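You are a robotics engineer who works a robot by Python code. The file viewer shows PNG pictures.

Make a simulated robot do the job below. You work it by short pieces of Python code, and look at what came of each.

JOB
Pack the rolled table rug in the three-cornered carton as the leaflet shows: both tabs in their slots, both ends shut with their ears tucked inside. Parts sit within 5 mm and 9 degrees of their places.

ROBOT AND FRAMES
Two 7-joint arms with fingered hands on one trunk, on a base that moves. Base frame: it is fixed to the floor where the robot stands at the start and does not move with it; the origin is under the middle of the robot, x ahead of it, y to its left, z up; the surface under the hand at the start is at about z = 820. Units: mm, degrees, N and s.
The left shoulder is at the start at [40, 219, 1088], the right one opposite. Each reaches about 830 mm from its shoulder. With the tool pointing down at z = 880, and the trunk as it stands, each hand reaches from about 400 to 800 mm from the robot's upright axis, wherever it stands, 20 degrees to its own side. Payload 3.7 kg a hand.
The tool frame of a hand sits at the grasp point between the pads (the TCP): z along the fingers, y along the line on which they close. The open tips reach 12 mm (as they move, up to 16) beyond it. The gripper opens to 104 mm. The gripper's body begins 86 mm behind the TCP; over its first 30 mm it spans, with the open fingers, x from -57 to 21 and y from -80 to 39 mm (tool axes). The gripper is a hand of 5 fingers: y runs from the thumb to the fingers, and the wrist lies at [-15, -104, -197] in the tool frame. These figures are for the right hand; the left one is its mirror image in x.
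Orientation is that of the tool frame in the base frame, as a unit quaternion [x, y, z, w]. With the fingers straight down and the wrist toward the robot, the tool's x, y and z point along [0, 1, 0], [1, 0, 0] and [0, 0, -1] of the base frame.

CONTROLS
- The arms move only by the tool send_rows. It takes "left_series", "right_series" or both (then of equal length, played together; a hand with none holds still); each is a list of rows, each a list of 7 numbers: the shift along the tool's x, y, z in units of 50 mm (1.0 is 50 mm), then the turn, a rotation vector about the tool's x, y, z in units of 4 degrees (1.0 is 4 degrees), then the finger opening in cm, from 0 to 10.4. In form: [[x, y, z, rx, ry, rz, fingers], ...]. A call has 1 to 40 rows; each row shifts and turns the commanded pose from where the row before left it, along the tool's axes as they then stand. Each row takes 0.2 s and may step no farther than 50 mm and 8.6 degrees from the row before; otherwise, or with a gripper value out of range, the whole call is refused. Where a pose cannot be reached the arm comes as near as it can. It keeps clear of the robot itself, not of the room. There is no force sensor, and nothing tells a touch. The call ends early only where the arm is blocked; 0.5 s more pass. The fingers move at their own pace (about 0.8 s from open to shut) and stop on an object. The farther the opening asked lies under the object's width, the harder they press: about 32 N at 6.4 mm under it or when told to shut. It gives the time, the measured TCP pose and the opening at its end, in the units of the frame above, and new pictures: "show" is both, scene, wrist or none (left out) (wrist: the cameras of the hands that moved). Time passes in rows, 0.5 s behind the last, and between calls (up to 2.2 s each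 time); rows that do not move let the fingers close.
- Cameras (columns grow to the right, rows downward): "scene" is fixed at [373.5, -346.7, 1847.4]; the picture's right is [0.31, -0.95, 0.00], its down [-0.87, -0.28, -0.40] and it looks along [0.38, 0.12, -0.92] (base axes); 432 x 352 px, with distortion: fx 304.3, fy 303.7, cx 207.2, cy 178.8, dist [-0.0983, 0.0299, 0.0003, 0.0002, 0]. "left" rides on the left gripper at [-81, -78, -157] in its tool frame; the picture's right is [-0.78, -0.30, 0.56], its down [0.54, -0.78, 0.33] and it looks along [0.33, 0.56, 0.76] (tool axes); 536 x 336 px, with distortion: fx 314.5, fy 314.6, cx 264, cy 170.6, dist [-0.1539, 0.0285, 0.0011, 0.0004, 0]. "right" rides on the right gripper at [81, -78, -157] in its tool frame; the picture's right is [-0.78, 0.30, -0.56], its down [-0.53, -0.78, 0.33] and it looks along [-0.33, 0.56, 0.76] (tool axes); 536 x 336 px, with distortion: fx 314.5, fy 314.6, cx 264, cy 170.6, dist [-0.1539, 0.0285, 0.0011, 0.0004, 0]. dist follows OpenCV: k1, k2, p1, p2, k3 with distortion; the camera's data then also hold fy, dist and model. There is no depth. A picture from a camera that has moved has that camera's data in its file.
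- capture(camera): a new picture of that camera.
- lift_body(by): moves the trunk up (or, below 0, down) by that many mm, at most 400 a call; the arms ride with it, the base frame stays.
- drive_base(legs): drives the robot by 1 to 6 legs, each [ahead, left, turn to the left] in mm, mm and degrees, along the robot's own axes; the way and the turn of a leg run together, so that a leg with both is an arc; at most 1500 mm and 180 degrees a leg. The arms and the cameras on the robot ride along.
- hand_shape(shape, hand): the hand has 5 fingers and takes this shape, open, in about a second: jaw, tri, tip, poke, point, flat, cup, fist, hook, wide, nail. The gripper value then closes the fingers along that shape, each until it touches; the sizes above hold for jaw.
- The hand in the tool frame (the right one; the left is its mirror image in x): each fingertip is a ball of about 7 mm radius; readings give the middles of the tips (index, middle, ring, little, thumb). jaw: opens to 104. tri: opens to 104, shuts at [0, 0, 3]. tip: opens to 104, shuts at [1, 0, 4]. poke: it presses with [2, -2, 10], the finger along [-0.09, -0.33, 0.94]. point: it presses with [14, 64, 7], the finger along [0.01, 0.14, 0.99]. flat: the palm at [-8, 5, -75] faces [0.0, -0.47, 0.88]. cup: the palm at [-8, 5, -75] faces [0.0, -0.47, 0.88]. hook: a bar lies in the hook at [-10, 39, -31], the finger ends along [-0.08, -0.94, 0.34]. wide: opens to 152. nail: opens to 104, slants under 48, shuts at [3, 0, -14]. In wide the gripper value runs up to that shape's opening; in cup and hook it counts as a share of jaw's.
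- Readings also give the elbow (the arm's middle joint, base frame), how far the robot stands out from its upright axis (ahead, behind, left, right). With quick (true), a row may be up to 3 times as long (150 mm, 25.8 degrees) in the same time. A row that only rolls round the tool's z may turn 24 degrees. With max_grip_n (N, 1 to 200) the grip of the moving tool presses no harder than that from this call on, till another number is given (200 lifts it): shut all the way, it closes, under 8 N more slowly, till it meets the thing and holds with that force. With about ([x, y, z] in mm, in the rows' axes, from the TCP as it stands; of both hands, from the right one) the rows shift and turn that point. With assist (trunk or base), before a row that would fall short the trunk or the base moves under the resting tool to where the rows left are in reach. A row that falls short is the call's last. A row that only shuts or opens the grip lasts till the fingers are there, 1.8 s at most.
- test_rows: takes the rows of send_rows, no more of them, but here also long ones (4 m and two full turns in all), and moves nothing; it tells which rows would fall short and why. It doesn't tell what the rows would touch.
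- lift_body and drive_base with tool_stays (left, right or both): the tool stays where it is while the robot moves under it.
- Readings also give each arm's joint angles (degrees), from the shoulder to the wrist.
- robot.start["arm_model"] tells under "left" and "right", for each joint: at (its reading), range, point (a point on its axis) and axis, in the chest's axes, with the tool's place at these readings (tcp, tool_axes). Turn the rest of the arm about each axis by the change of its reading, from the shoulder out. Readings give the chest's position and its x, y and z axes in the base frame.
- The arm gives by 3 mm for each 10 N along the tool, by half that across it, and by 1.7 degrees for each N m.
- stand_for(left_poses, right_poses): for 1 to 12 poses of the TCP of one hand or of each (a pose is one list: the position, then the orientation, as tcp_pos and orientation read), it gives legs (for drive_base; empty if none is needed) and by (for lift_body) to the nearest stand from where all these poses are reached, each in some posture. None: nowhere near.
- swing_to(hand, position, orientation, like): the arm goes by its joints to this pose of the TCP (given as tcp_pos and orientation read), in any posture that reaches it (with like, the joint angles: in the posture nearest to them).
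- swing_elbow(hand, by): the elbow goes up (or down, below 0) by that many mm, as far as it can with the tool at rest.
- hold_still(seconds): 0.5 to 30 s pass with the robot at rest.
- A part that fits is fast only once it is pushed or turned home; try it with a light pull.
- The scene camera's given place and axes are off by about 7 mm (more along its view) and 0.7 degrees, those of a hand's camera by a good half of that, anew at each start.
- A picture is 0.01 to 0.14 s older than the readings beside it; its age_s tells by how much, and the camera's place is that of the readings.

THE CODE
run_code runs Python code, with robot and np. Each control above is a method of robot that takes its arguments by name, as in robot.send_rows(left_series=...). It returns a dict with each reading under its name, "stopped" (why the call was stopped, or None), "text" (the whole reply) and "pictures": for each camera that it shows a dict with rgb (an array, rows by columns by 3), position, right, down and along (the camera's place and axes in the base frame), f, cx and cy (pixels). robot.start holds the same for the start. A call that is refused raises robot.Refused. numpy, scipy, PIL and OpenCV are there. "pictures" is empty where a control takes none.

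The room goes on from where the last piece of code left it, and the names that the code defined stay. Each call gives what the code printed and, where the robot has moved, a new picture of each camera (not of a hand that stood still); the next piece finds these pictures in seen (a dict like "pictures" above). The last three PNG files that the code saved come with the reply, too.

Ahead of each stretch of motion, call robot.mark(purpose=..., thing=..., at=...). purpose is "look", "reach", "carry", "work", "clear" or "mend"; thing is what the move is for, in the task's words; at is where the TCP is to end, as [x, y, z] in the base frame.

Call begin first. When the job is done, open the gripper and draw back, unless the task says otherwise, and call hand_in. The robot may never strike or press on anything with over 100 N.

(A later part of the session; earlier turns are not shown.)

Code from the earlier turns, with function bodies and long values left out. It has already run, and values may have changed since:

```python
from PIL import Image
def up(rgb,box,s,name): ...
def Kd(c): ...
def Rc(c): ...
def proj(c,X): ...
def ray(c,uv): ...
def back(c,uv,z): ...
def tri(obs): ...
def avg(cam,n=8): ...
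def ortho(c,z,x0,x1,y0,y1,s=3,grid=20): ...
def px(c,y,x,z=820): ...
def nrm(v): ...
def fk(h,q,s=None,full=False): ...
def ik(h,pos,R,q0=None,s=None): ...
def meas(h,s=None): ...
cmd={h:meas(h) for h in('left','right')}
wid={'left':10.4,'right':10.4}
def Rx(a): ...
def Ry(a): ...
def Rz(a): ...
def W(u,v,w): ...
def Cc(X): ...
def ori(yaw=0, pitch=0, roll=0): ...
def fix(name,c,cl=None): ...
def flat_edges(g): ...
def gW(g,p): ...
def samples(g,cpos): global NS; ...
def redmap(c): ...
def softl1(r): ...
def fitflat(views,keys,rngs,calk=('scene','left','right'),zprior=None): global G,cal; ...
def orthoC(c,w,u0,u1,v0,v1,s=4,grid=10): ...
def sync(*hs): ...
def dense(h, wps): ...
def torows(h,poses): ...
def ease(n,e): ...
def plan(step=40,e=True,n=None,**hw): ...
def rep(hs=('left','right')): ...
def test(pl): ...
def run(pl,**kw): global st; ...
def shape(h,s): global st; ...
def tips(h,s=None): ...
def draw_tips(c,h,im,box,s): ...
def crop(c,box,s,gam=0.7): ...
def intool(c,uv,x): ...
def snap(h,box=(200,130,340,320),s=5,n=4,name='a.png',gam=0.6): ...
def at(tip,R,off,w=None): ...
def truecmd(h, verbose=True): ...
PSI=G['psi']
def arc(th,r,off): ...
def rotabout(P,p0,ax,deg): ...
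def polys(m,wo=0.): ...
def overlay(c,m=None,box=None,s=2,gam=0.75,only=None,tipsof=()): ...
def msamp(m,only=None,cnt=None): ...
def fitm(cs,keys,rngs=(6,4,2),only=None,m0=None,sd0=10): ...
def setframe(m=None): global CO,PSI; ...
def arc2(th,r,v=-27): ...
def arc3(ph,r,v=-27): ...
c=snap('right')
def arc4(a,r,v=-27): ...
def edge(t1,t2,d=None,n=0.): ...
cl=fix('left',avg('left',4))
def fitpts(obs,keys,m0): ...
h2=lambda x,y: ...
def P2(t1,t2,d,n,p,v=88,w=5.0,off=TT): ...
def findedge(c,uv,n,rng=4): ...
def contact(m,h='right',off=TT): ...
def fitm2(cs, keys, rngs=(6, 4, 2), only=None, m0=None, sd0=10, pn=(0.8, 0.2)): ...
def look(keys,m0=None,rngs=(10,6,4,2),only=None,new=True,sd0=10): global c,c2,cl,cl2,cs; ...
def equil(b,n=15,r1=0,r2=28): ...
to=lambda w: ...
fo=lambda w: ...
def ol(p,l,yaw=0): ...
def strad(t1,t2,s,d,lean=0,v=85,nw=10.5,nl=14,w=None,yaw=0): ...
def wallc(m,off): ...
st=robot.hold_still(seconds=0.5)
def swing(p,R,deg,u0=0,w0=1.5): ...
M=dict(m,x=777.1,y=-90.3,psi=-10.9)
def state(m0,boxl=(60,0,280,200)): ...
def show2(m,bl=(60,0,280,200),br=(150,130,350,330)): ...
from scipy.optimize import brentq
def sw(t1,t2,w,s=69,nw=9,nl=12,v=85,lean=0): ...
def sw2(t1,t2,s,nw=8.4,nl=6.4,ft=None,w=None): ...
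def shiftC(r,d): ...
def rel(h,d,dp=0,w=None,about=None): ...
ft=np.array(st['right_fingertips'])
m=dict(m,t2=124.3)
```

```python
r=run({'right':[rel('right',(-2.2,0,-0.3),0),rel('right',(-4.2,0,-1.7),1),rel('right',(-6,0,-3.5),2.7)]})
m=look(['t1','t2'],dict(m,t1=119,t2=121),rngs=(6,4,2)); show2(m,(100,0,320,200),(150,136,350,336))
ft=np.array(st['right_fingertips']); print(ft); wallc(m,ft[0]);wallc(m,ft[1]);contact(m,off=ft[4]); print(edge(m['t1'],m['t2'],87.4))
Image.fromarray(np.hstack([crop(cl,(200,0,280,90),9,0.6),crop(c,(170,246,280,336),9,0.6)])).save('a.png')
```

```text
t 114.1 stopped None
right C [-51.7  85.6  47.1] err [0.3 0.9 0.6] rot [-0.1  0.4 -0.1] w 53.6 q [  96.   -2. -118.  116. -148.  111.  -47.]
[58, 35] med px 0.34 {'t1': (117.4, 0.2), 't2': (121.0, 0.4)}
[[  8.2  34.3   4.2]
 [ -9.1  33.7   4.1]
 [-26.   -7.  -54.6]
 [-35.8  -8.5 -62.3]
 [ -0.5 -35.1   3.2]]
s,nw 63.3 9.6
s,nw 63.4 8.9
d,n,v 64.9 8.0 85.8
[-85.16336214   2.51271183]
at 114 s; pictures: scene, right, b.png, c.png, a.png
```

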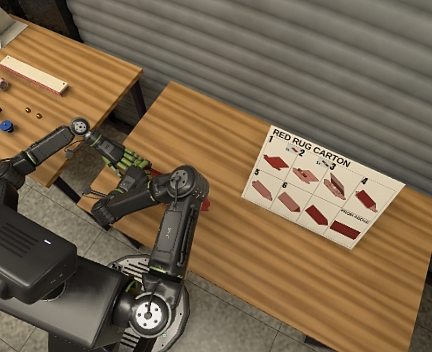

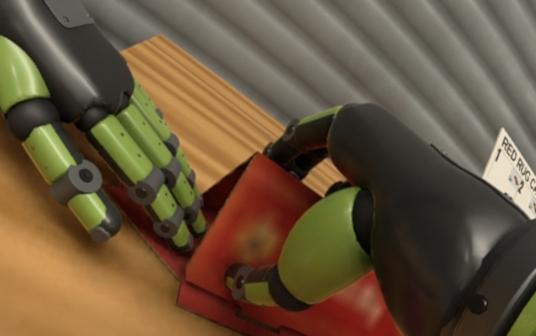

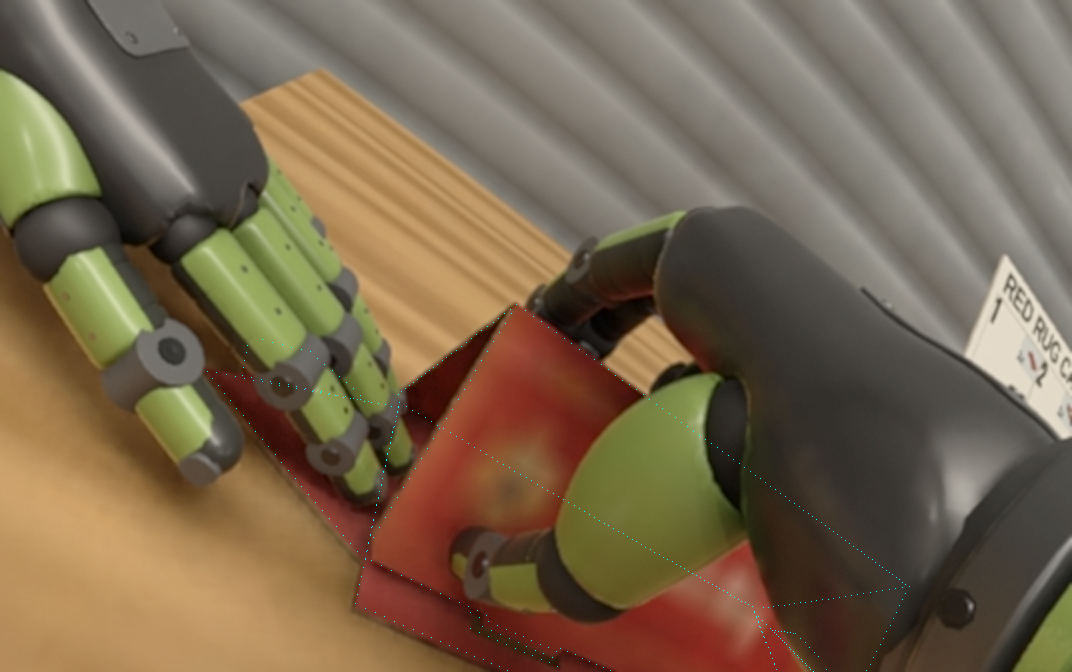

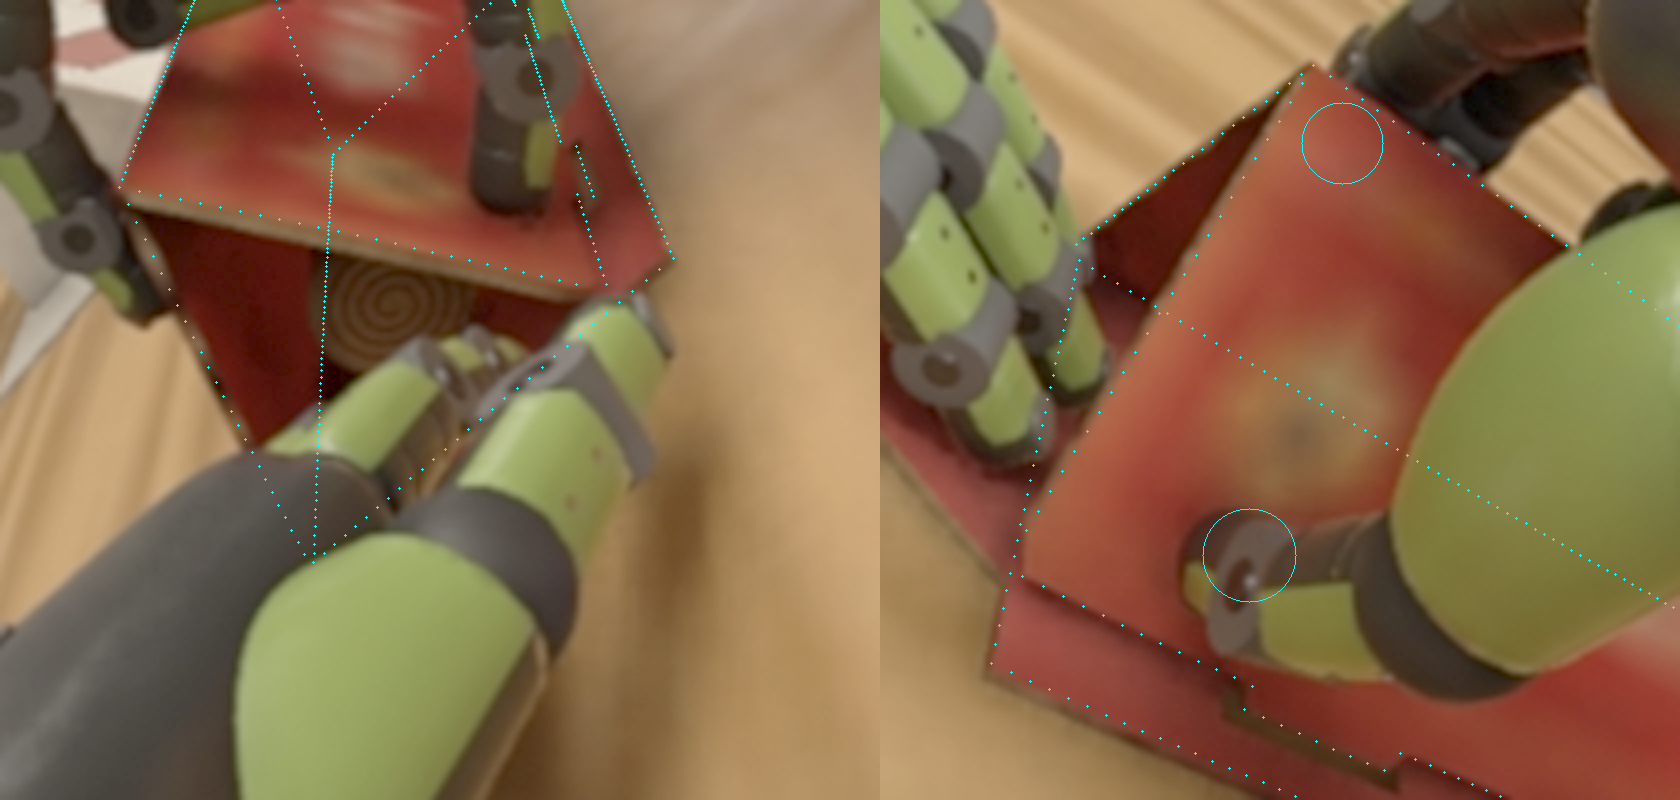

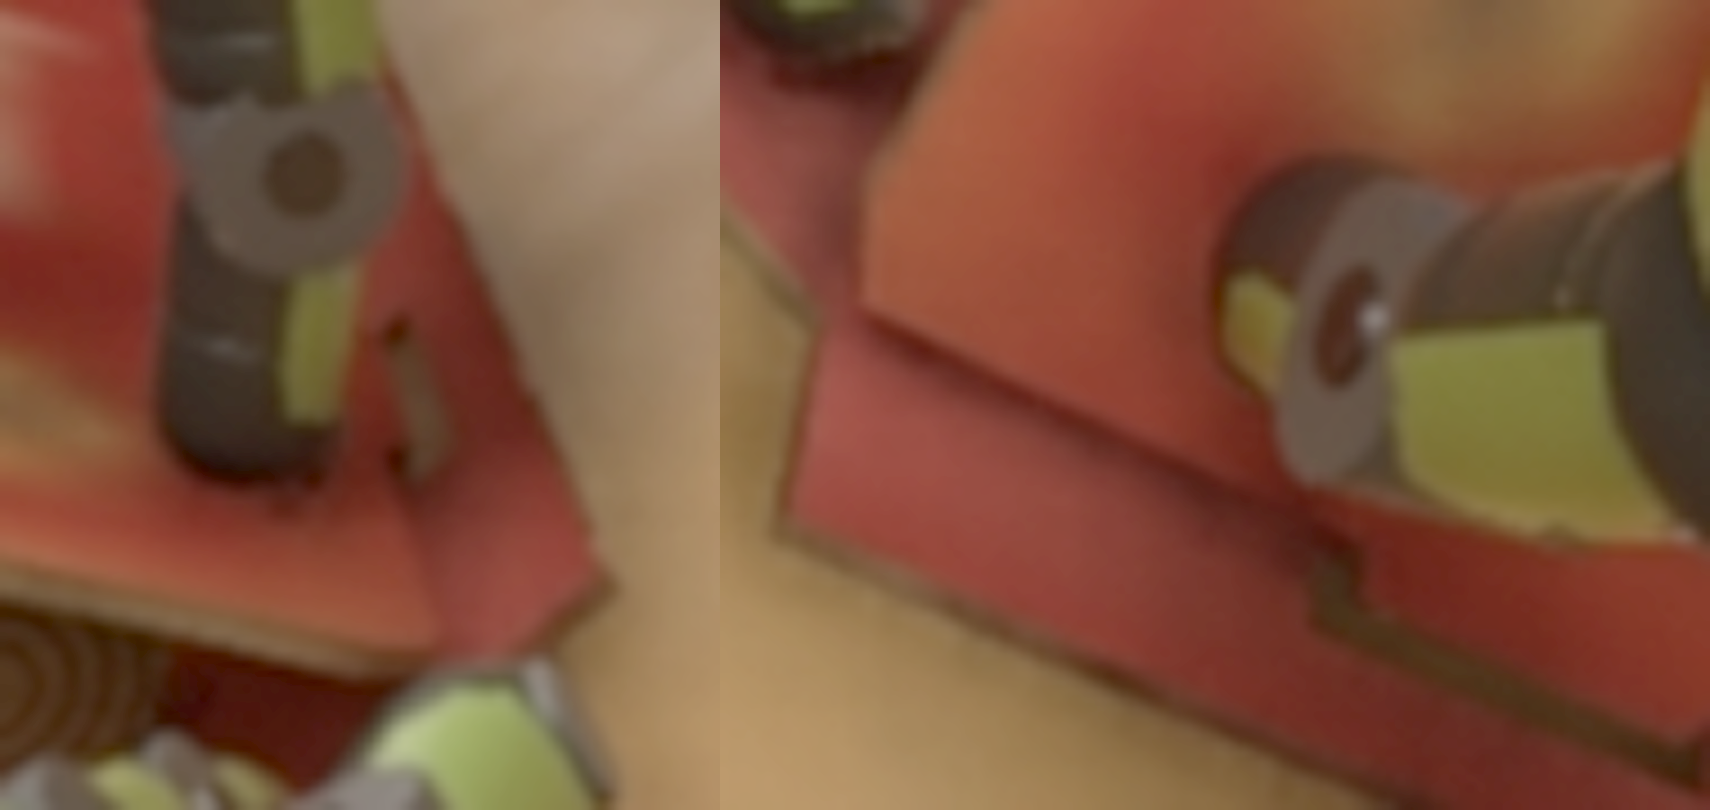

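```python
r=run({'right':[rel('right',(-2.2,0,-2),1),rel('right',(-4.2,0,-4),2)]})
m=look(['t1','t2'],dict(m,t1=119.5,t2=120),rngs=(6,4,2)); show2(m,(100,0,320,200),(150,136,350,336))
ft=np.array(st['right_fingertips']); print(ft); wallc(m,ft[0]);wallc(m,ft[1]);contact(m,off=ft[4]); print(edge(m['t1'],m['t2'],87.4))
Image.fromarray(np.hstack([crop(cl,(200,0,280,90),9,0.6),crop(c,(180,246,290,336),9,0.6)])).save('a.png')
```

```text
t 115.0 stopped None
right C [-55.1  86.3  43.4] err [1.1 1.6 0.9] rot [ 0.1  0.2 -0.4] w 54.7 q [  93.   -2. -118.  117. -152.  115.  -48.]
[45, 33] med px 0.34 {'t1': (118.8, 0.2), 't2': (121.0, 0.4)}
[[  9.1  36.5   3.7]
 [ -7.7  35.7   3.8]
 [-26.   -7.  -54.6]
 [-35.8  -8.5 -62.3]
 [  0.2 -33.9   2.6]]
s,nw 63.5 8.6
s,nw 63.4 7.7
d,n,v 66.9 8.3 87.5
[-85.14015516   0.37220919]
at 115 s; pictures: scene, right, b.png, c.png, a.png
```

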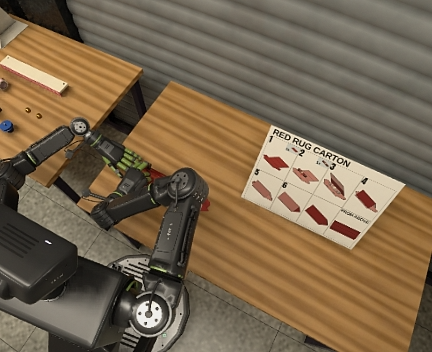

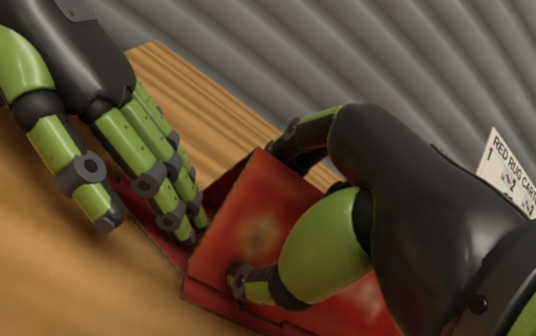

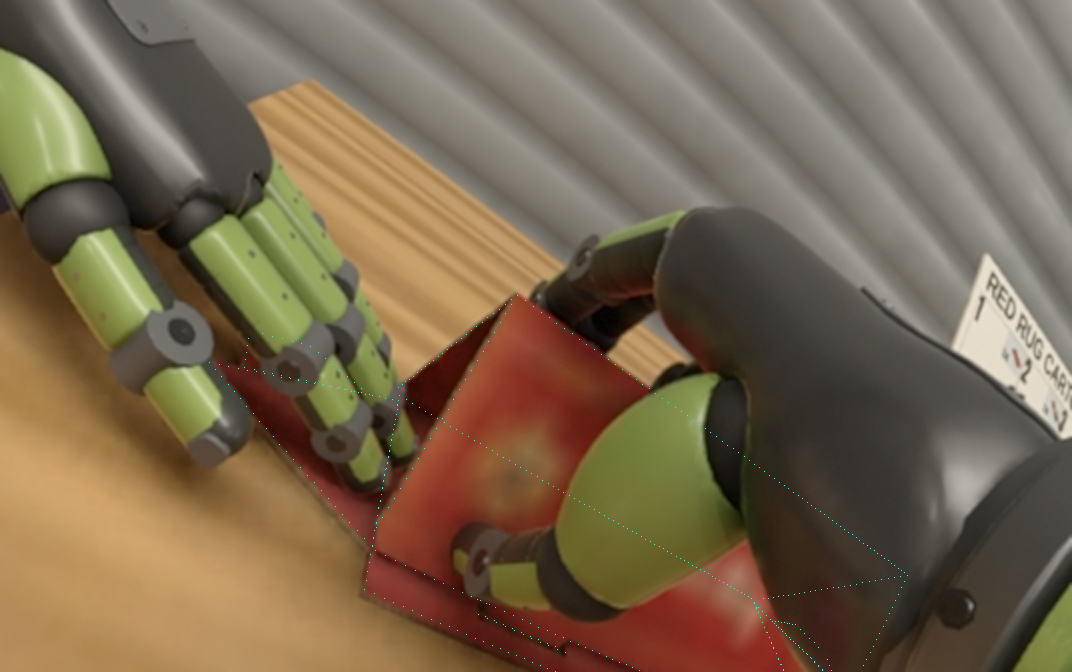

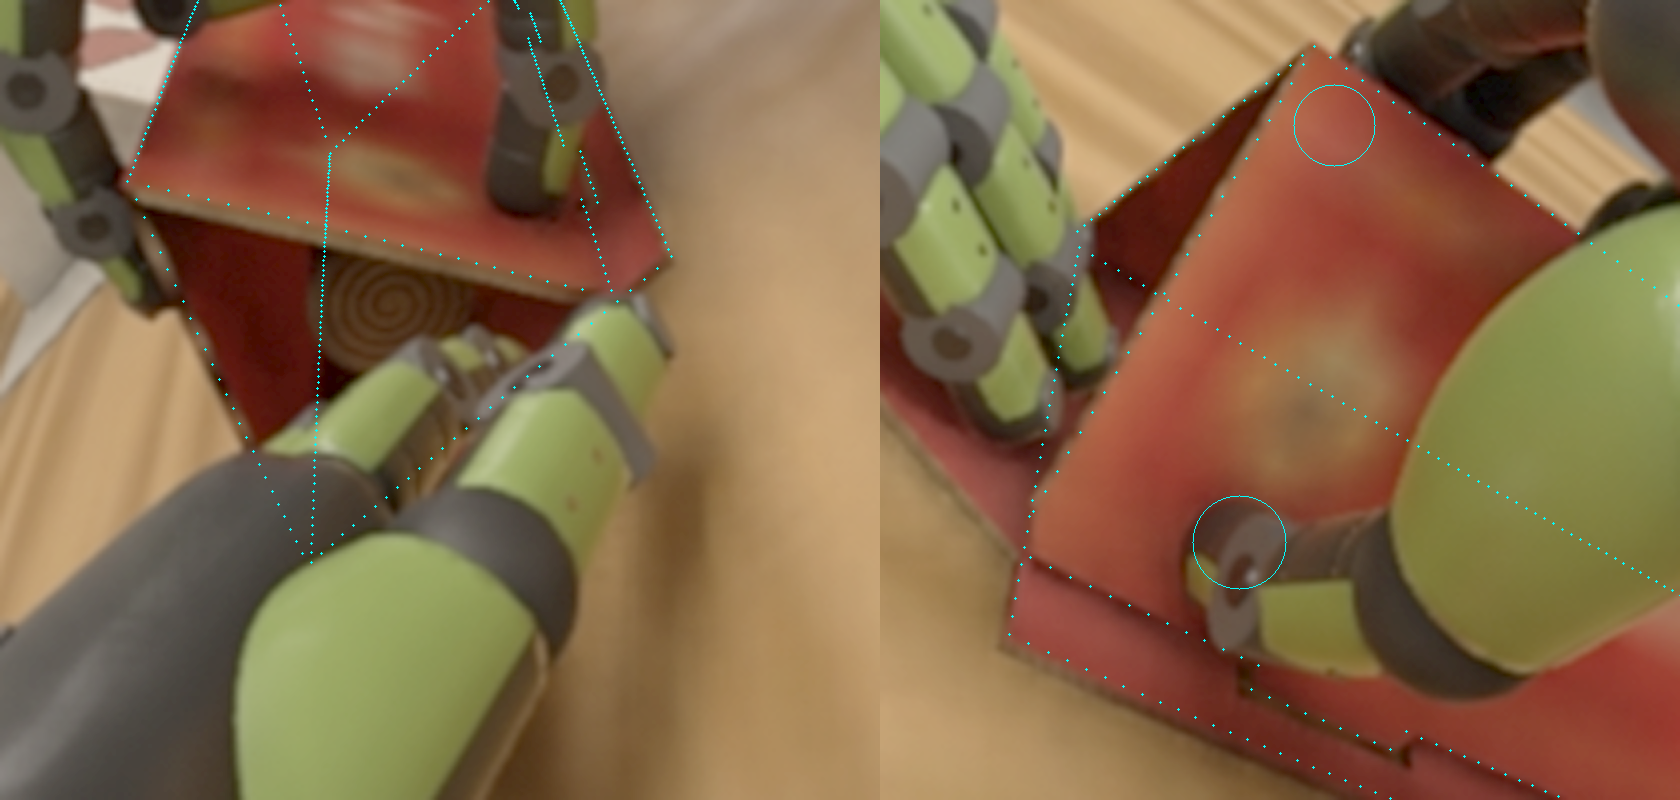

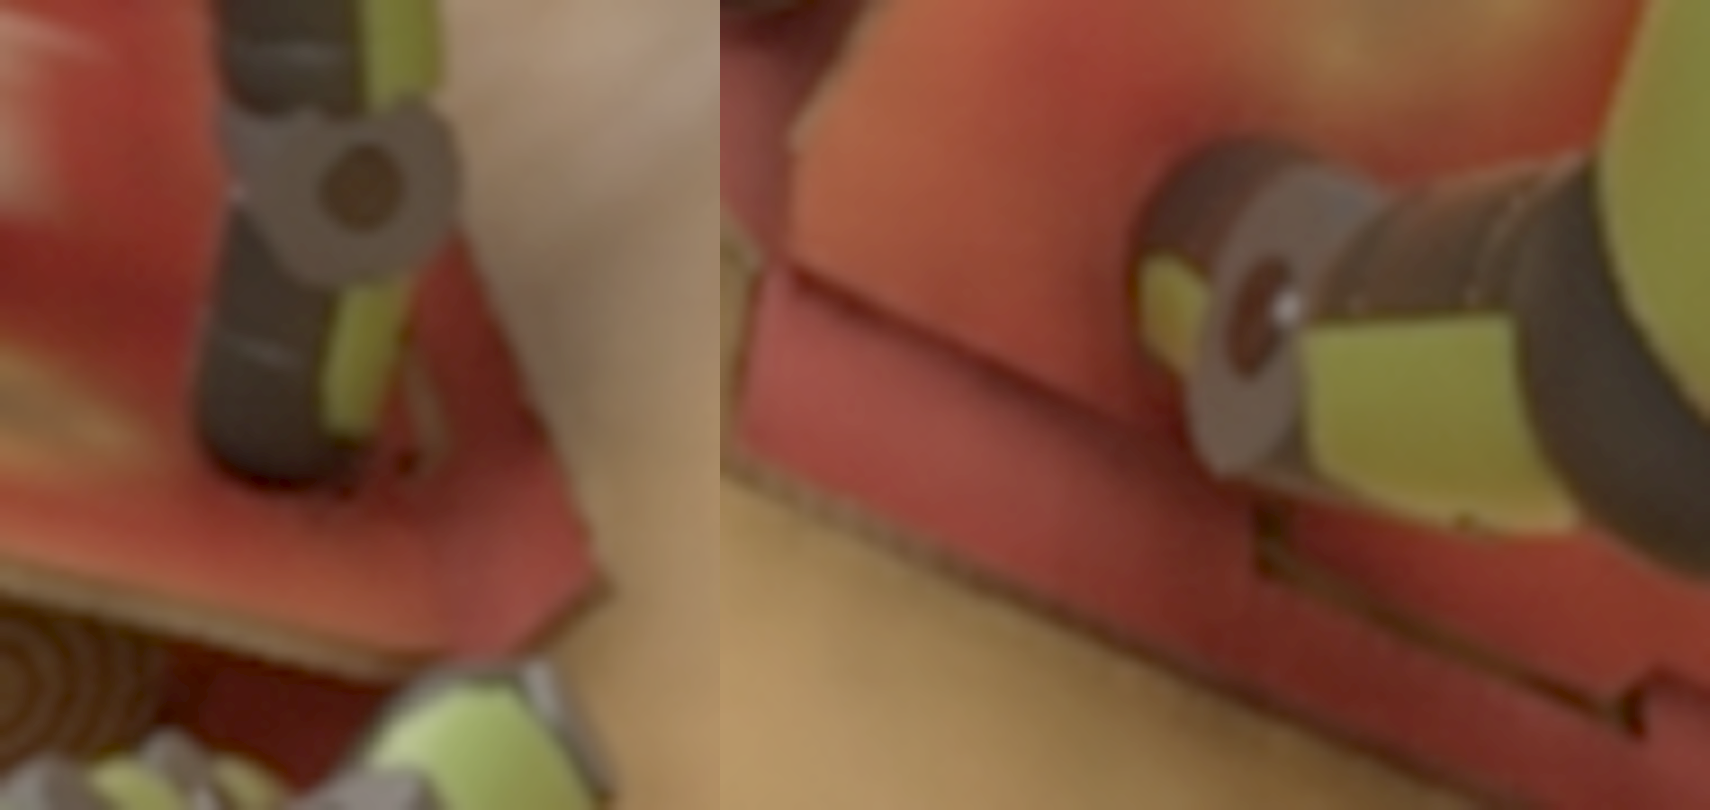

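```python
r=run({'right':[rel('right',(-0.6,0,-1.2)),rel('right',(-1.2,0,-2.4))]},max_grip_n=25)
m=look(['t1','t2'],dict(m,t1=119.5,t2=120),rngs=(6,4,2)); m=look(['x','y','psi','t1','t2'],m,rngs=(3,2),new=False); show2(m,(100,0,320,200),(150,136,350,336))
ft=np.array(st['right_fingertips']); print(ft); wallc(m,ft[0]);wallc(m,ft[1]);contact(m,off=ft[4]); print(edge(m['t1'],m['t2'],87.4))
Image.fromarray(np.hstack([crop(cl,(200,0,280,90),9,0.6),crop(c,(180,246,290,336),9,0.6)])).save('a.png')
```

```text
t 115.9 stopped None
right C [-55.9  87.1  43.2] err [1.5 2.4 3.1] rot [ 0.1 -0.1 -0.3] w 55.9 q [  93.   -2. -118.  117. -152.  115.  -48.]
[45, 32] med px 0.39 {'t1': (118.8, 0.2), 't2': (120.9, 0.4)}
[44, 27] med px 0.33 {'x': (775.7, 1.1), 'y': (-90.2, 1.0), 'psi': (-11.2, 0.3), 't1': (118.6, 0.4), 't2': (120.7, 0.5)}
[[  9.1  36.5   3.7]
 [ -9.6  36.    4.4]
 [-26.   -7.  -54.6]
 [-35.8  -8.5 -62.3]
 [ -0.3 -34.7   2.9]]
s,nw 63.4 8.6
s,nw 62.6 8.2
d,n,v 68.2 7.2 86.7
[-85.56879726   0.99332231]
at 116 s; pictures: scene, b.png, c.png, a.png
```

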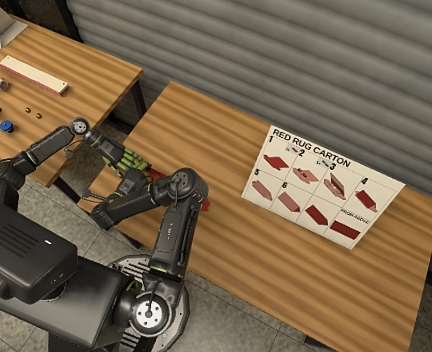

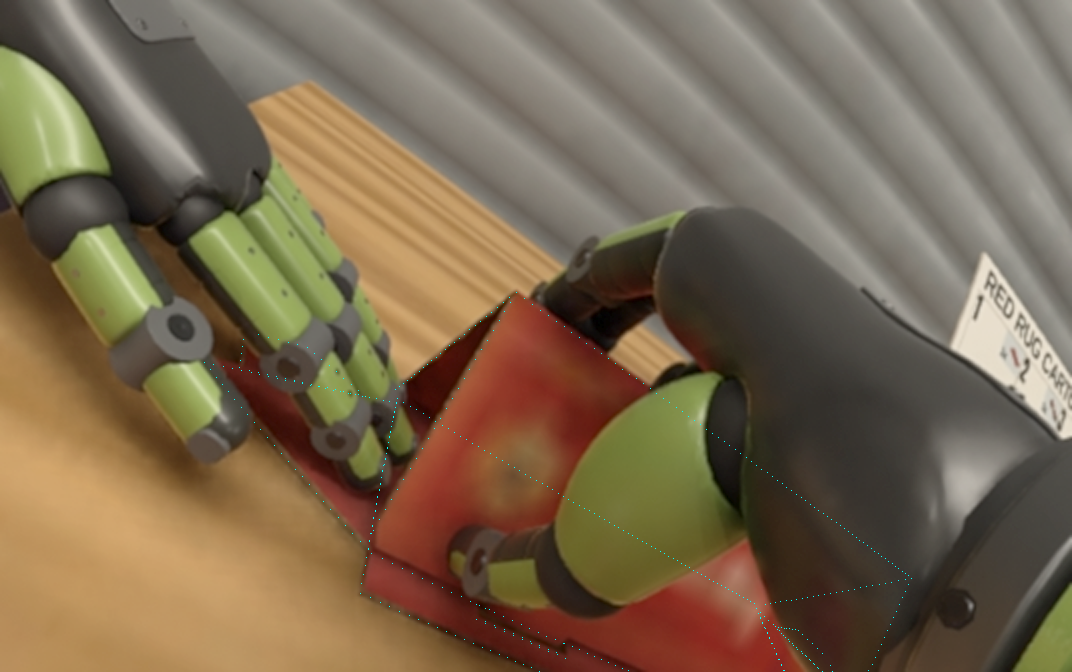

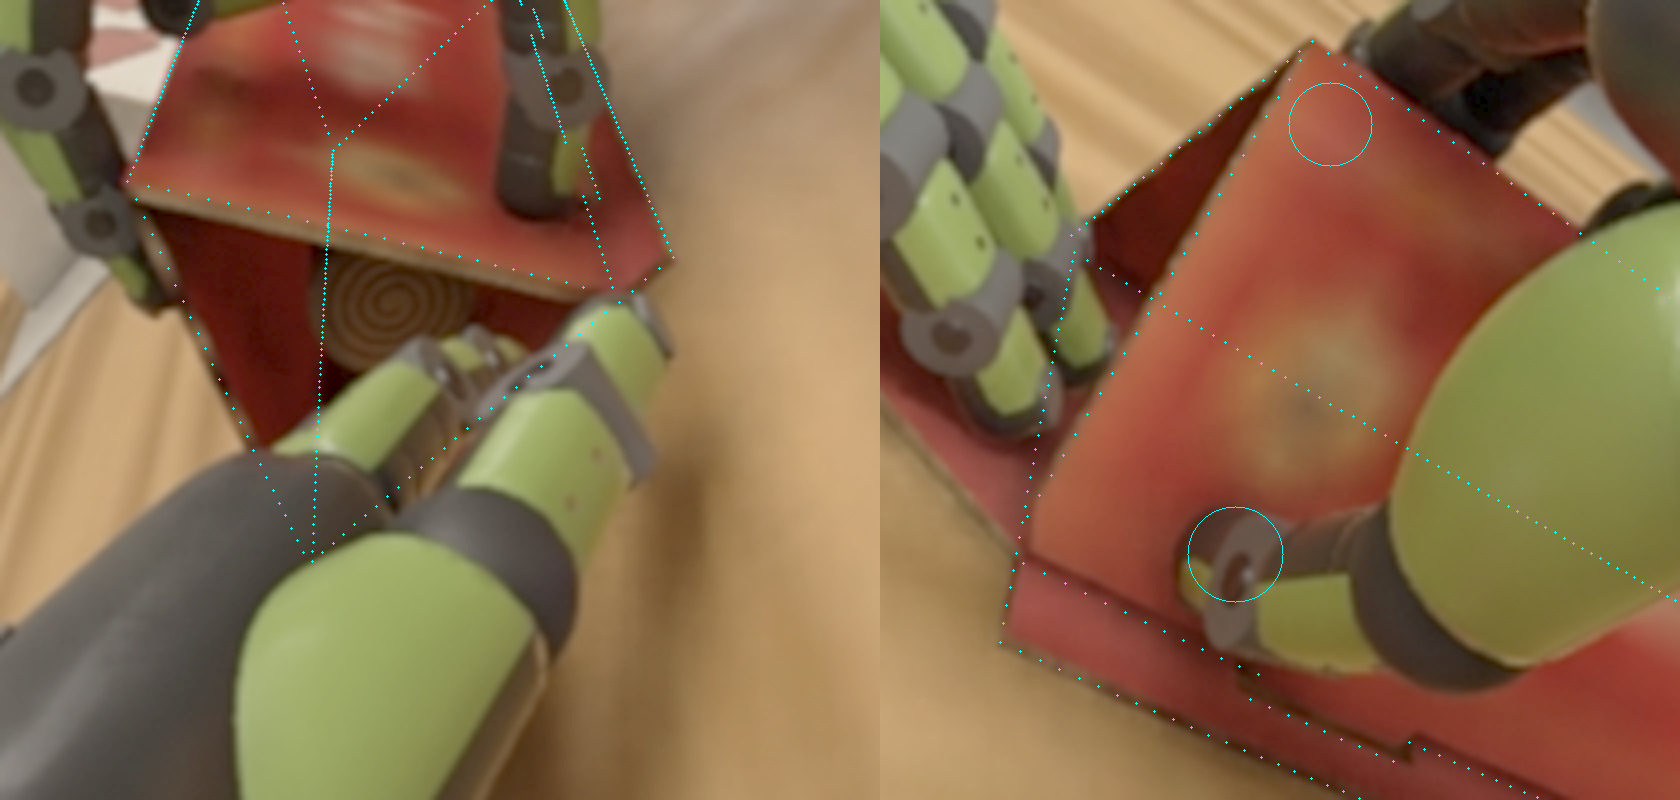

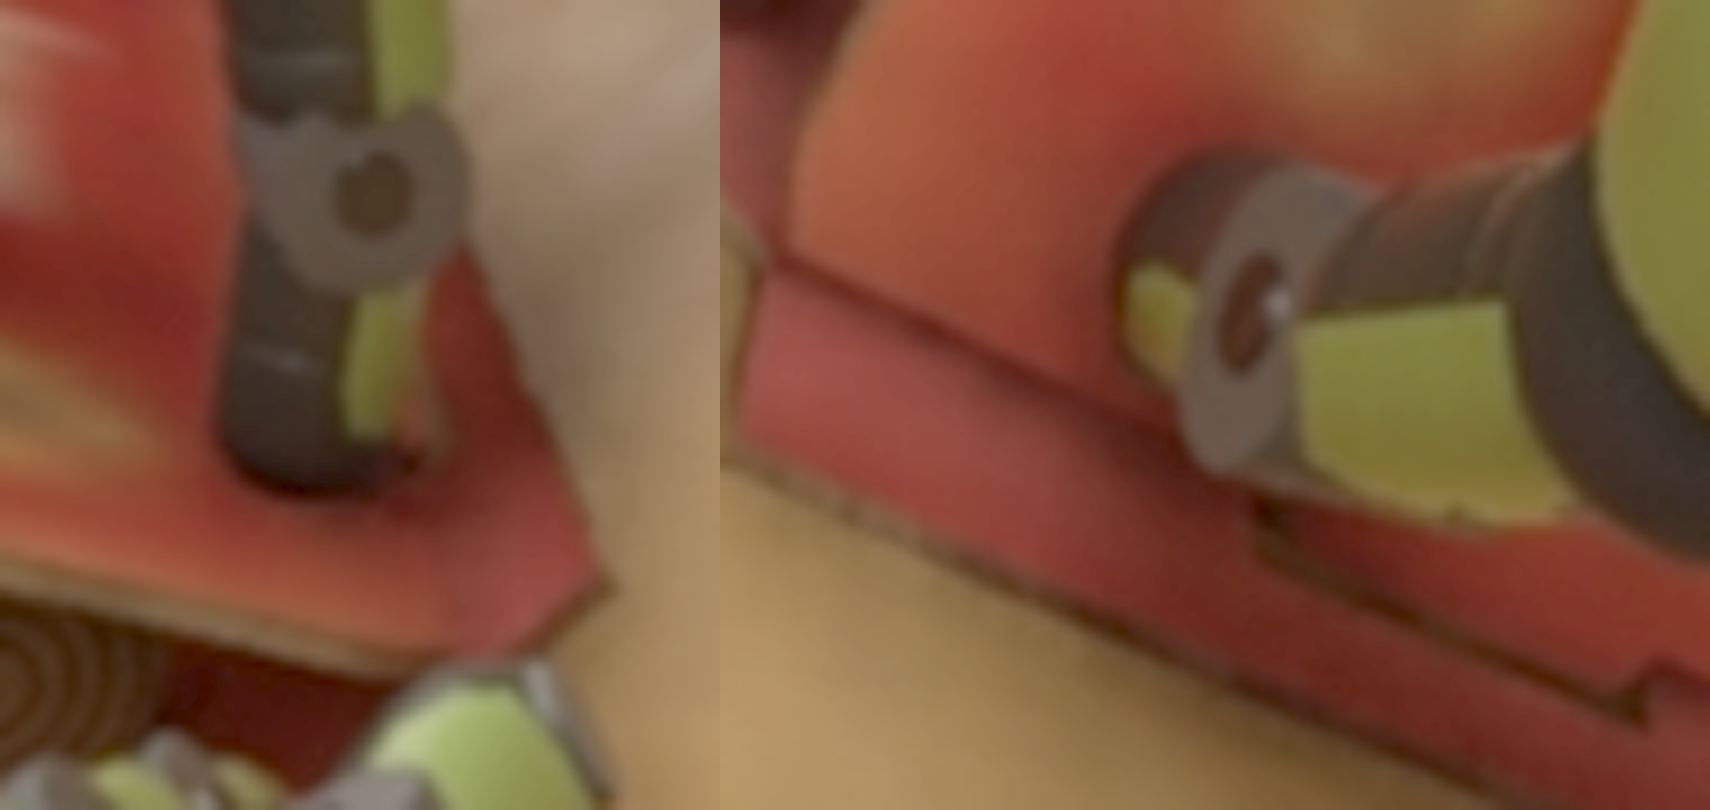

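```python
print(truecmd('right'))
r=run({'right':[rel('right',(0,0,2.5),w=6.0),rel('right',(0.5,0,3.5),w=6.0),rel('right',(2.5,0,5),w=6.4),rel('right',(3.5,0,6),w=6.4)]})
m=look(['t1','t2'],dict(m,t1=118,t2=120),rngs=(6,4,2)); m=look(['x','y','psi','t1','t2'],m,rngs=(3,2),new=False); show2(m,(100,0,320,200),(150,136,350,336))
ft=np.array(st['right_fingertips']); print(ft); wallc(m,ft[0]);wallc(m,ft[1]);contact(m,off=ft[4]); print(edge(m['t1'],m['t2'],87.4))
Image.fromarray(np.hstack([crop(cl,(200,0,280,90),9,0.6),crop(c,(180,246,290,336),9,0.6)])).save('a.png')
```

```text
right true cmd [-57.6  86.1  40.5] mine [-57.4  84.7  40.1] meas [-55.9  87.1  43.2]
[736.84130966   5.09562719 858.99222634]
t 117.1 stopped None
right C [-55.1  86.2  44.7] err [-1.2  1.5 -1.4] rot [-0.2  0.1 -0.2] w 63.7 q [  92.   -2. -117.  116. -153.  115.  -49.]
[46, 34] med px 0.33 {'t1': (119.1, 0.2), 't2': (120.6, 0.4)}
[46, 17] med px 0.35 {'x': (778.2, 1.3), 'y': (-89.3, 1.1), 'psi': (-10.6, 0.4), 't1': (119.0, 0.4), 't2': (120.5, 0.5)}
[[  8.3  38.4   4. ]
 [ -9.   37.5   3.4]
 [-26.   -7.  -54.6]
 [-35.8  -8.5 -62.3]
 [ -0.5 -39.7   3.7]]
s,nw 64.5 11.3
s,nw 65.2 10.2
d,n,v 71.3 10.1 85.0
[-85.74763485   0.36782749]
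at 117 s; pictures: scene, right, b.png, c.png, a.png
```

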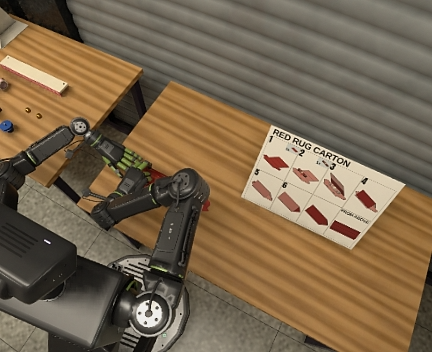

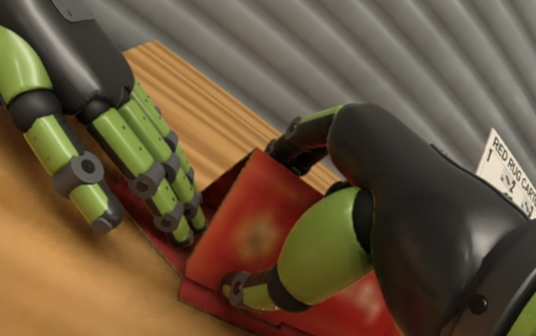

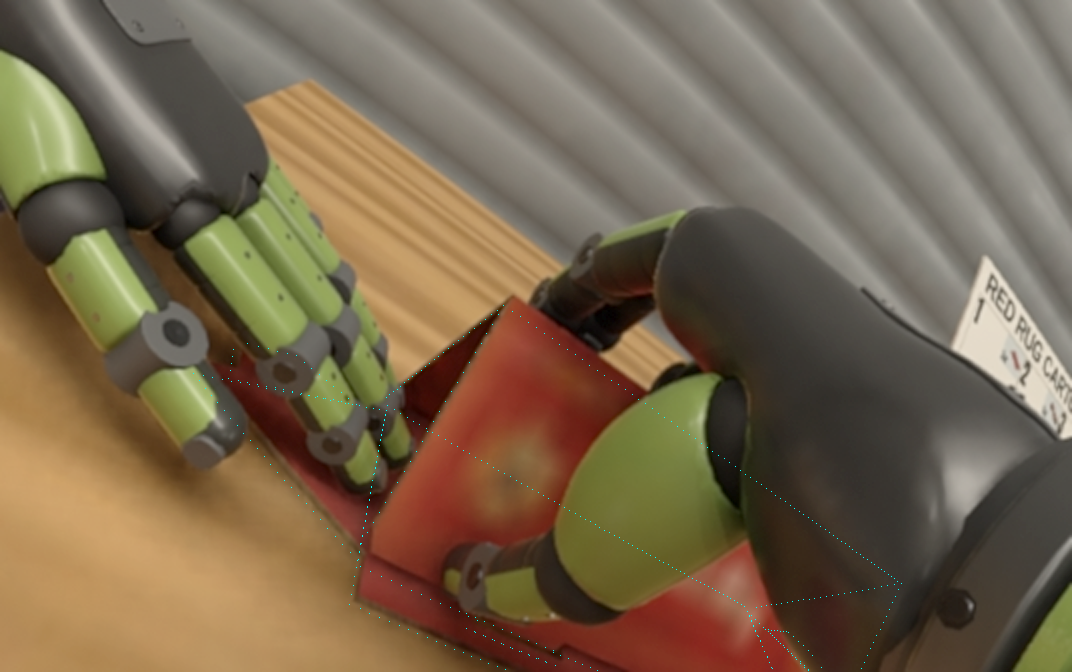

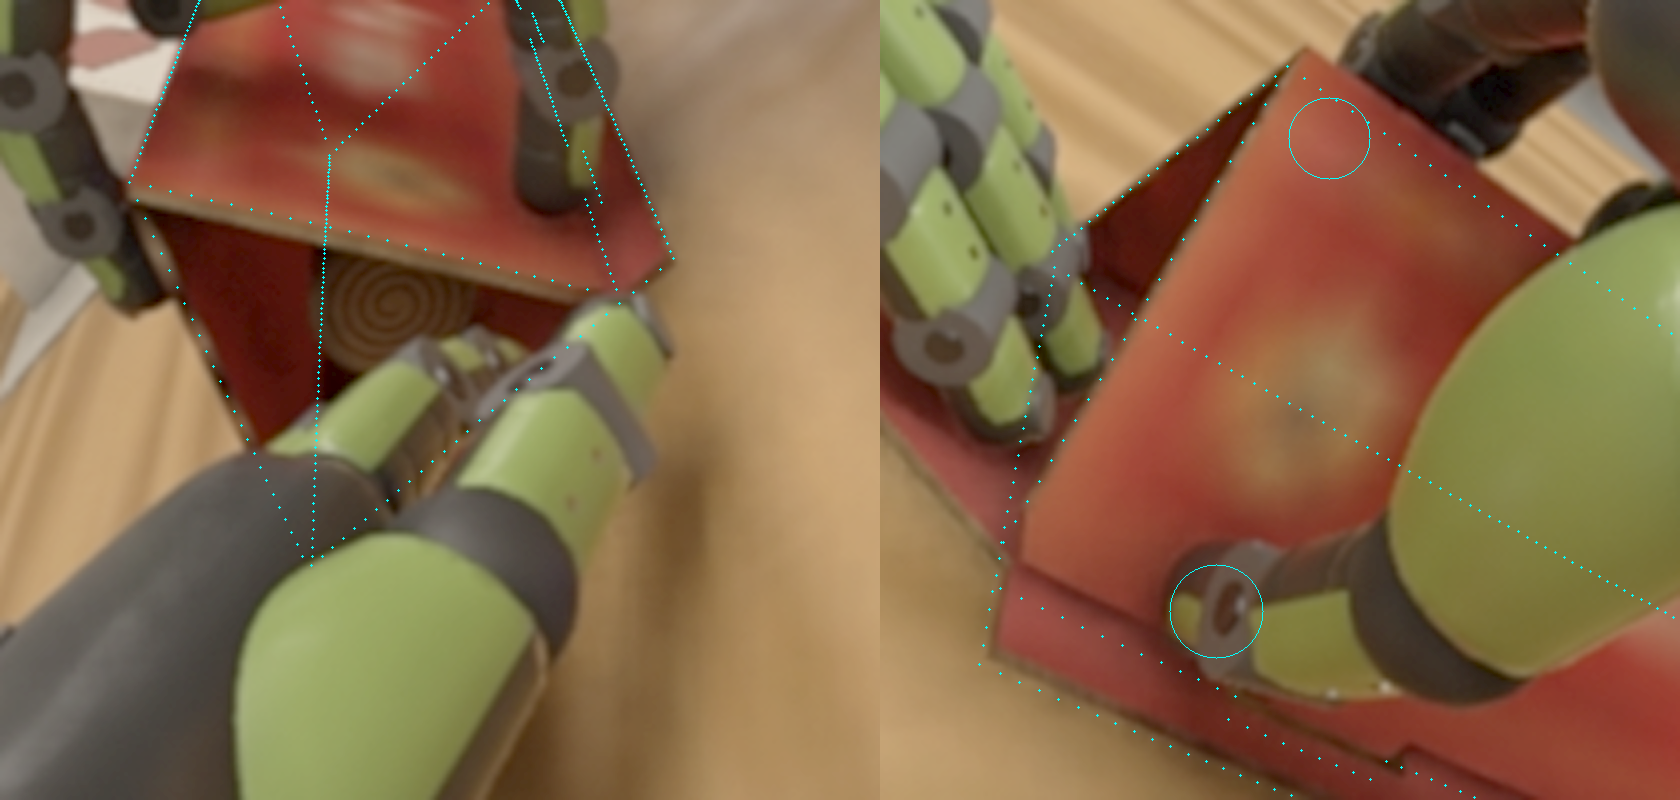

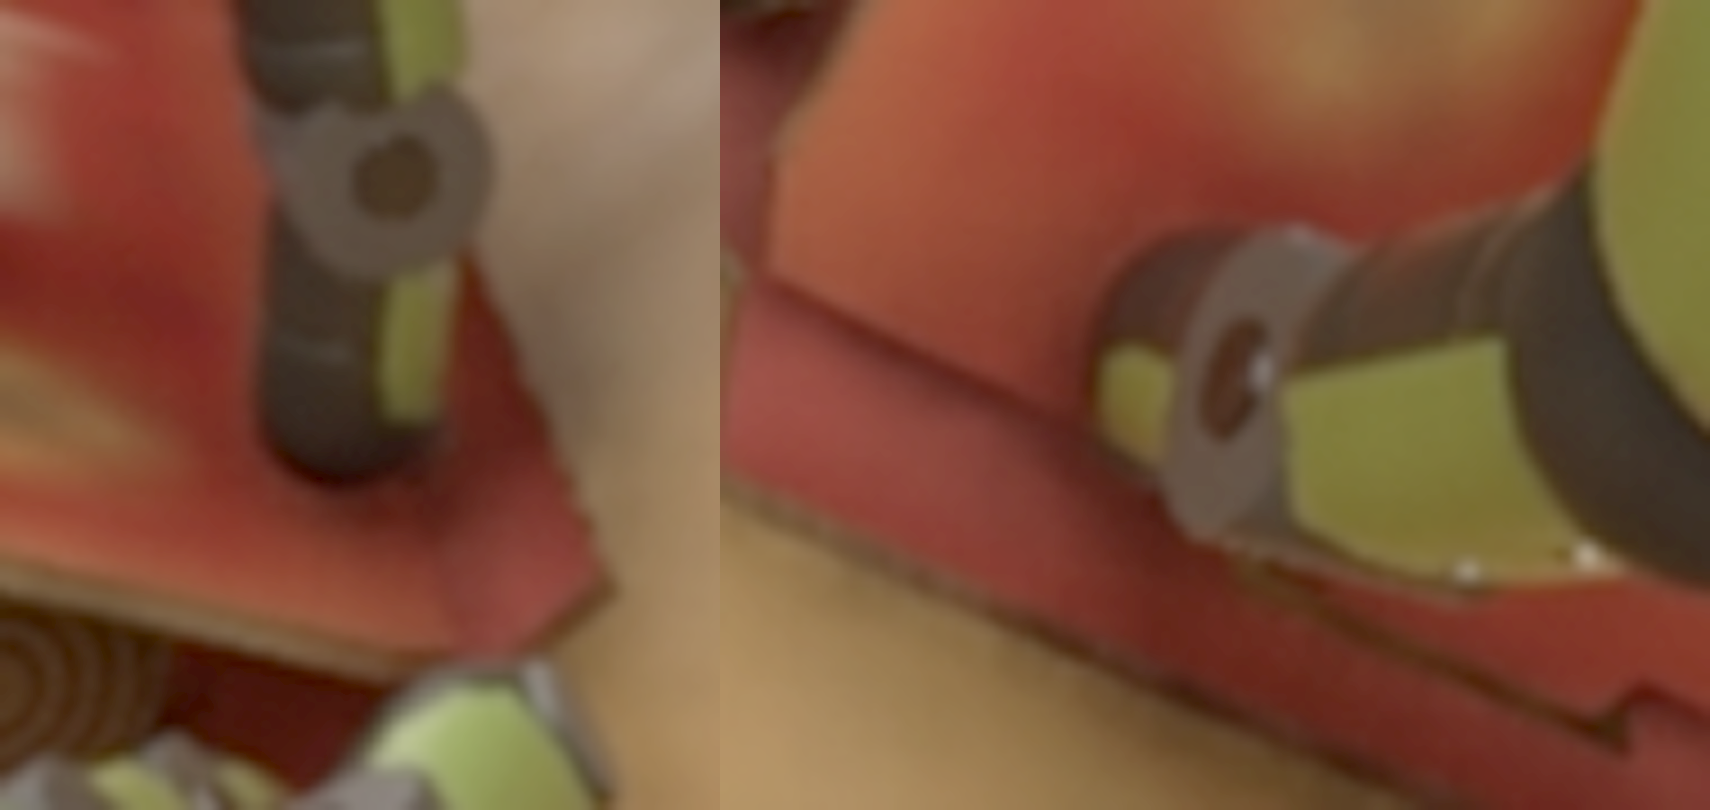

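```python
M.update(t1=119.0,t2=120.6)
for n in ['TT','IT','NT','FT','SEP','WS']: print(n,globals().get(n))
def sdtube(P):
    # distance of C points to the outside of the tube (outer faces)
    P=np.atleast_2d(P); A=np.array([1.6,0]);B=np.array([-41.6,78.]);Cq=np.array([-86.5,0]); out=[]
    for p in P:
        q=p[[0,2]]; ds=[]; ins=True
        for a,b in((A,B),(B,Cq),(Cq,A)):
            t=np.clip((q-a)@(b-a)/((b-a)@(b-a)),0,1); ds.append(np.linalg.norm(q-a-t*(b-a))); ins&=((b-a)[0]*(q-a)[1]-(b-a)[1]*(q-a)[0])>0
        d=min(ds[:2]); dv=abs(p[1])-113.5
        out.append((np.hypot(d,dv) if dv>0 else (-d if ins else d)))
    return np.array(out)
ft=np.array(st['right_fingertips'])
for s,lean in[(64,20),(58,20),(54,20),(50,20)]:
    d=brentq(lambda d:strad(119,120.6,s,d,0,nw=8.4,nl=8.5)[2]-5.3,25,95); r=strad(119,120.6,s,d,lean,v=5,nw=8.4,nl=8.5,w=5.3)
    pts=np.array([[8.7,33.5,4],[-9,33.5,4],ft[2],ft[3],[0,-34.5,3],[-57,39,-86],[-57,0,-86]])
    print(s,round(d,1),Cc(r[0]).round(1),np.degrees(np.arcsin((Rz(PSI).T@r[1])[2,1])).round(1),sdtube(Cc(r[0]+pts@r[1].T)).round(1),Cc(r[0]+r[1]@[81,-78,-157]).round(0))
```

```text
TT [ 0.5 32.3  4. ]
IT [  1.6  25.2 -14. ]
NT [ 1.6 23.2 -6.5]
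FT [ 11.3 103.9 -16.8]
SEP [  4.7          5.668        6.636        7.604        8.572
   9.54        10.508       11.476       12.444       13.412
  14.38        15.348       16.316       17.48421053  18.85263158
  20.22105263  21.58947368  22.95789474  24.32631579  25.69473684
  27.06315789  28.43157895  29.8         31.11111111  32.42222222
  33.73333333  35.04444444  36.35555556  37.66666667  38.97777778
  40.28888889  41.6         42.91111111  44.22222222  45.53333333
  46.84444444  48.15555556  49.46666667  50.77777778  52.08888889
  53.4         54.71111111  56.02222222  57.33333333  58.64444444
  59.95555556  61.26666667  62.57777778  63.88888889  65.2
  66.1962963   67.19259259  68.18888889  69.18518519  70.18148148
  71.17777778  72.17407407  73.17037037  74.16666667  75.16296296
  76.15925926  77.15555556  78.15185185  79.14814815  80.14444444
  81.14074074  82.13703704  83.13333333  84.12962963  85.12592593
  86.12222222  87.11851852  88.11481481  89.11111111  90.10740741
  91.1037037   92.1         93.0962963   94.09259259  95.08888889
  96.08518519  97.08148148  98.07777778  99.07407407 100.07037037
 101.06666667 102.06296296 103.05925926 104.05555556 105.05185185
 106.04814815 107.04444444 108.04074074 109.03703704 110.03333333
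 111.02962963 112.02592593 113.02222222 114.01851852 115.01481481
 116.01111111 117.00740741 118.0037037  119.        ]
WS [ 0.1  0.2  0.3  0.4  0.5  0.6  0.7  0.8  0.9  1.   1.1  1.2  1.3  1.4
  1.5  1.6  1.7  1.8  1.9  2.   2.1  2.2  2.3  2.4  2.5  2.6  2.7  2.8
  2.9  3.   3.1  3.2  3.3  3.4  3.5  3.6  3.7  3.8  3.9  4.   4.1  4.2
  4.3  4.4  4.5  4.6  4.7  4.8  4.9  5.   5.1  5.2  5.3  5.4  5.5  5.6
  5.7  5.8  5.9  6.   6.1  6.2  6.3  6.4  6.5  6.6  6.7  6.8  6.9  7.
  7.1  7.2  7.3  7.4  7.5  7.6  7.7  7.8  7.9  8.   8.1  8.2  8.3  8.4
  8.5  8.6  8.7  8.8  8.9  9.   9.1  9.2  9.3  9.4  9.5  9.6  9.7  9.8
  9.9 10.  10.1 10.2 10.3 10.4]
64 64.3 [-53.9   3.5  45.8] 32.7 [ 7.1  7.5 35.5 39.6  8.  42.4 49. ] [-214.   26.  151.]
58 64.4 [-52.2   3.5  43.2] 27.7 [ 7.3  7.2 31.4 35.5  8.  37.9 43.6] [-203.   26.  162.]
54 64.1 [-51.    3.5  41.7] 24.2 [ 7.5  7.  28.5 32.5  8.  35.6 39.7] [-194.   26.  170.]
50 63.5 [-49.7   3.5  40.3] 20.5 [ 7.7  6.8 25.3 29.3  8.  34.1 35.5] [-184.   26.  177.]
at 117 s; pictures: none, as the robot has not moved
```

```python
def holdp(h,v,lean,w,s,n=8.4,dz=0):
    d=brentq(lambda d:strad(119,120.6,s,d,0,nw=n,nl=n+0.3)[2]-w,25,95); r=strad(119,120.6,s,d,lean,v=v,nw=n,nl=n+0.3,w=w)
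    r=shiftC(r,(0,0,dz)); print('d',round(d,1),Cc(r[0]).round(1),'pitch',np.degrees(np.arcsin((Rz(PSI).T@r[1])[2,1])).round(1)); return r
wp=[holdp('right',76,3,6.4,64,n=13.5),holdp('right',25,16,5.2,58,n=13),holdp('right',5,20,4.4,52,n=8.4,dz=7),holdp('right',5,20,4.4,52,n=8.4,dz=-6)]
pl=plan(n=9,right=wp); print([(Cc(p[0]).round(0).tolist(),round(p[2],2)) for p in pl['right']]); test(pl)
print(Cc(cmd['left'][0]).round(1),Cc(meas('left')[0]).round(1))
l0=rel('left',(0,0,14)); l1=rel('left',(0,14,26))
wl=[l0,l1,(W(-45,222,25),ori(-55,5),10.4),(W(-35,195,45),ori(0,0),10.4)]
pL=plan(step=42,left=wl); print(len(pL['left'])); test(pL)
```

```text
d 68.1 [-54.9  75.5  47. ] pitch 30.4
d 53.9 [-49.2  23.7  50.3] pitch 19.5
d 49.1 [-46.6   3.5  54.2] pitch 13.6
d 49.1 [-46.6   3.5  41.2] pitch 13.6
[([-54.0, 82.0, 46.0], 6.4), ([-55.0, 75.0, 47.0], 6.38), ([-54.0, 64.0, 48.0], 6.08), ([-53.0, 50.0, 48.0], 5.78), ([-51.0, 36.0, 49.0], 5.49), ([-49.0, 23.0, 50.0], 5.19), ([-47.0, 9.0, 53.0], 4.72), ([-47.0, 4.0, 53.0], 4.4), ([-47.0, 4.0, 41.0], 4.4)]
every row is in reach
right fingertips at the last pose, as now bent (base frame): [[770.0, -75.0, 868.0], [768.0, -91.0, 862.0], [707.0, -115.0, 900.0], [703.0, -127.0, 903.0], [694.0, -69.0, 848.0]]
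[-49.1 212.6 -40.1] [-48.  209.8 -30.8]
15
every row is in reach
left fingertips at the last pose, as now bent (base frame): [[872.0, 78.0, 888.0], [886.0, 99.0, 882.0], [881.0, 122.0, 887.0], [864.0, 148.0, 899.0], [827.0, 57.0, 910.0]]
at 117 s; pictures: scene
```

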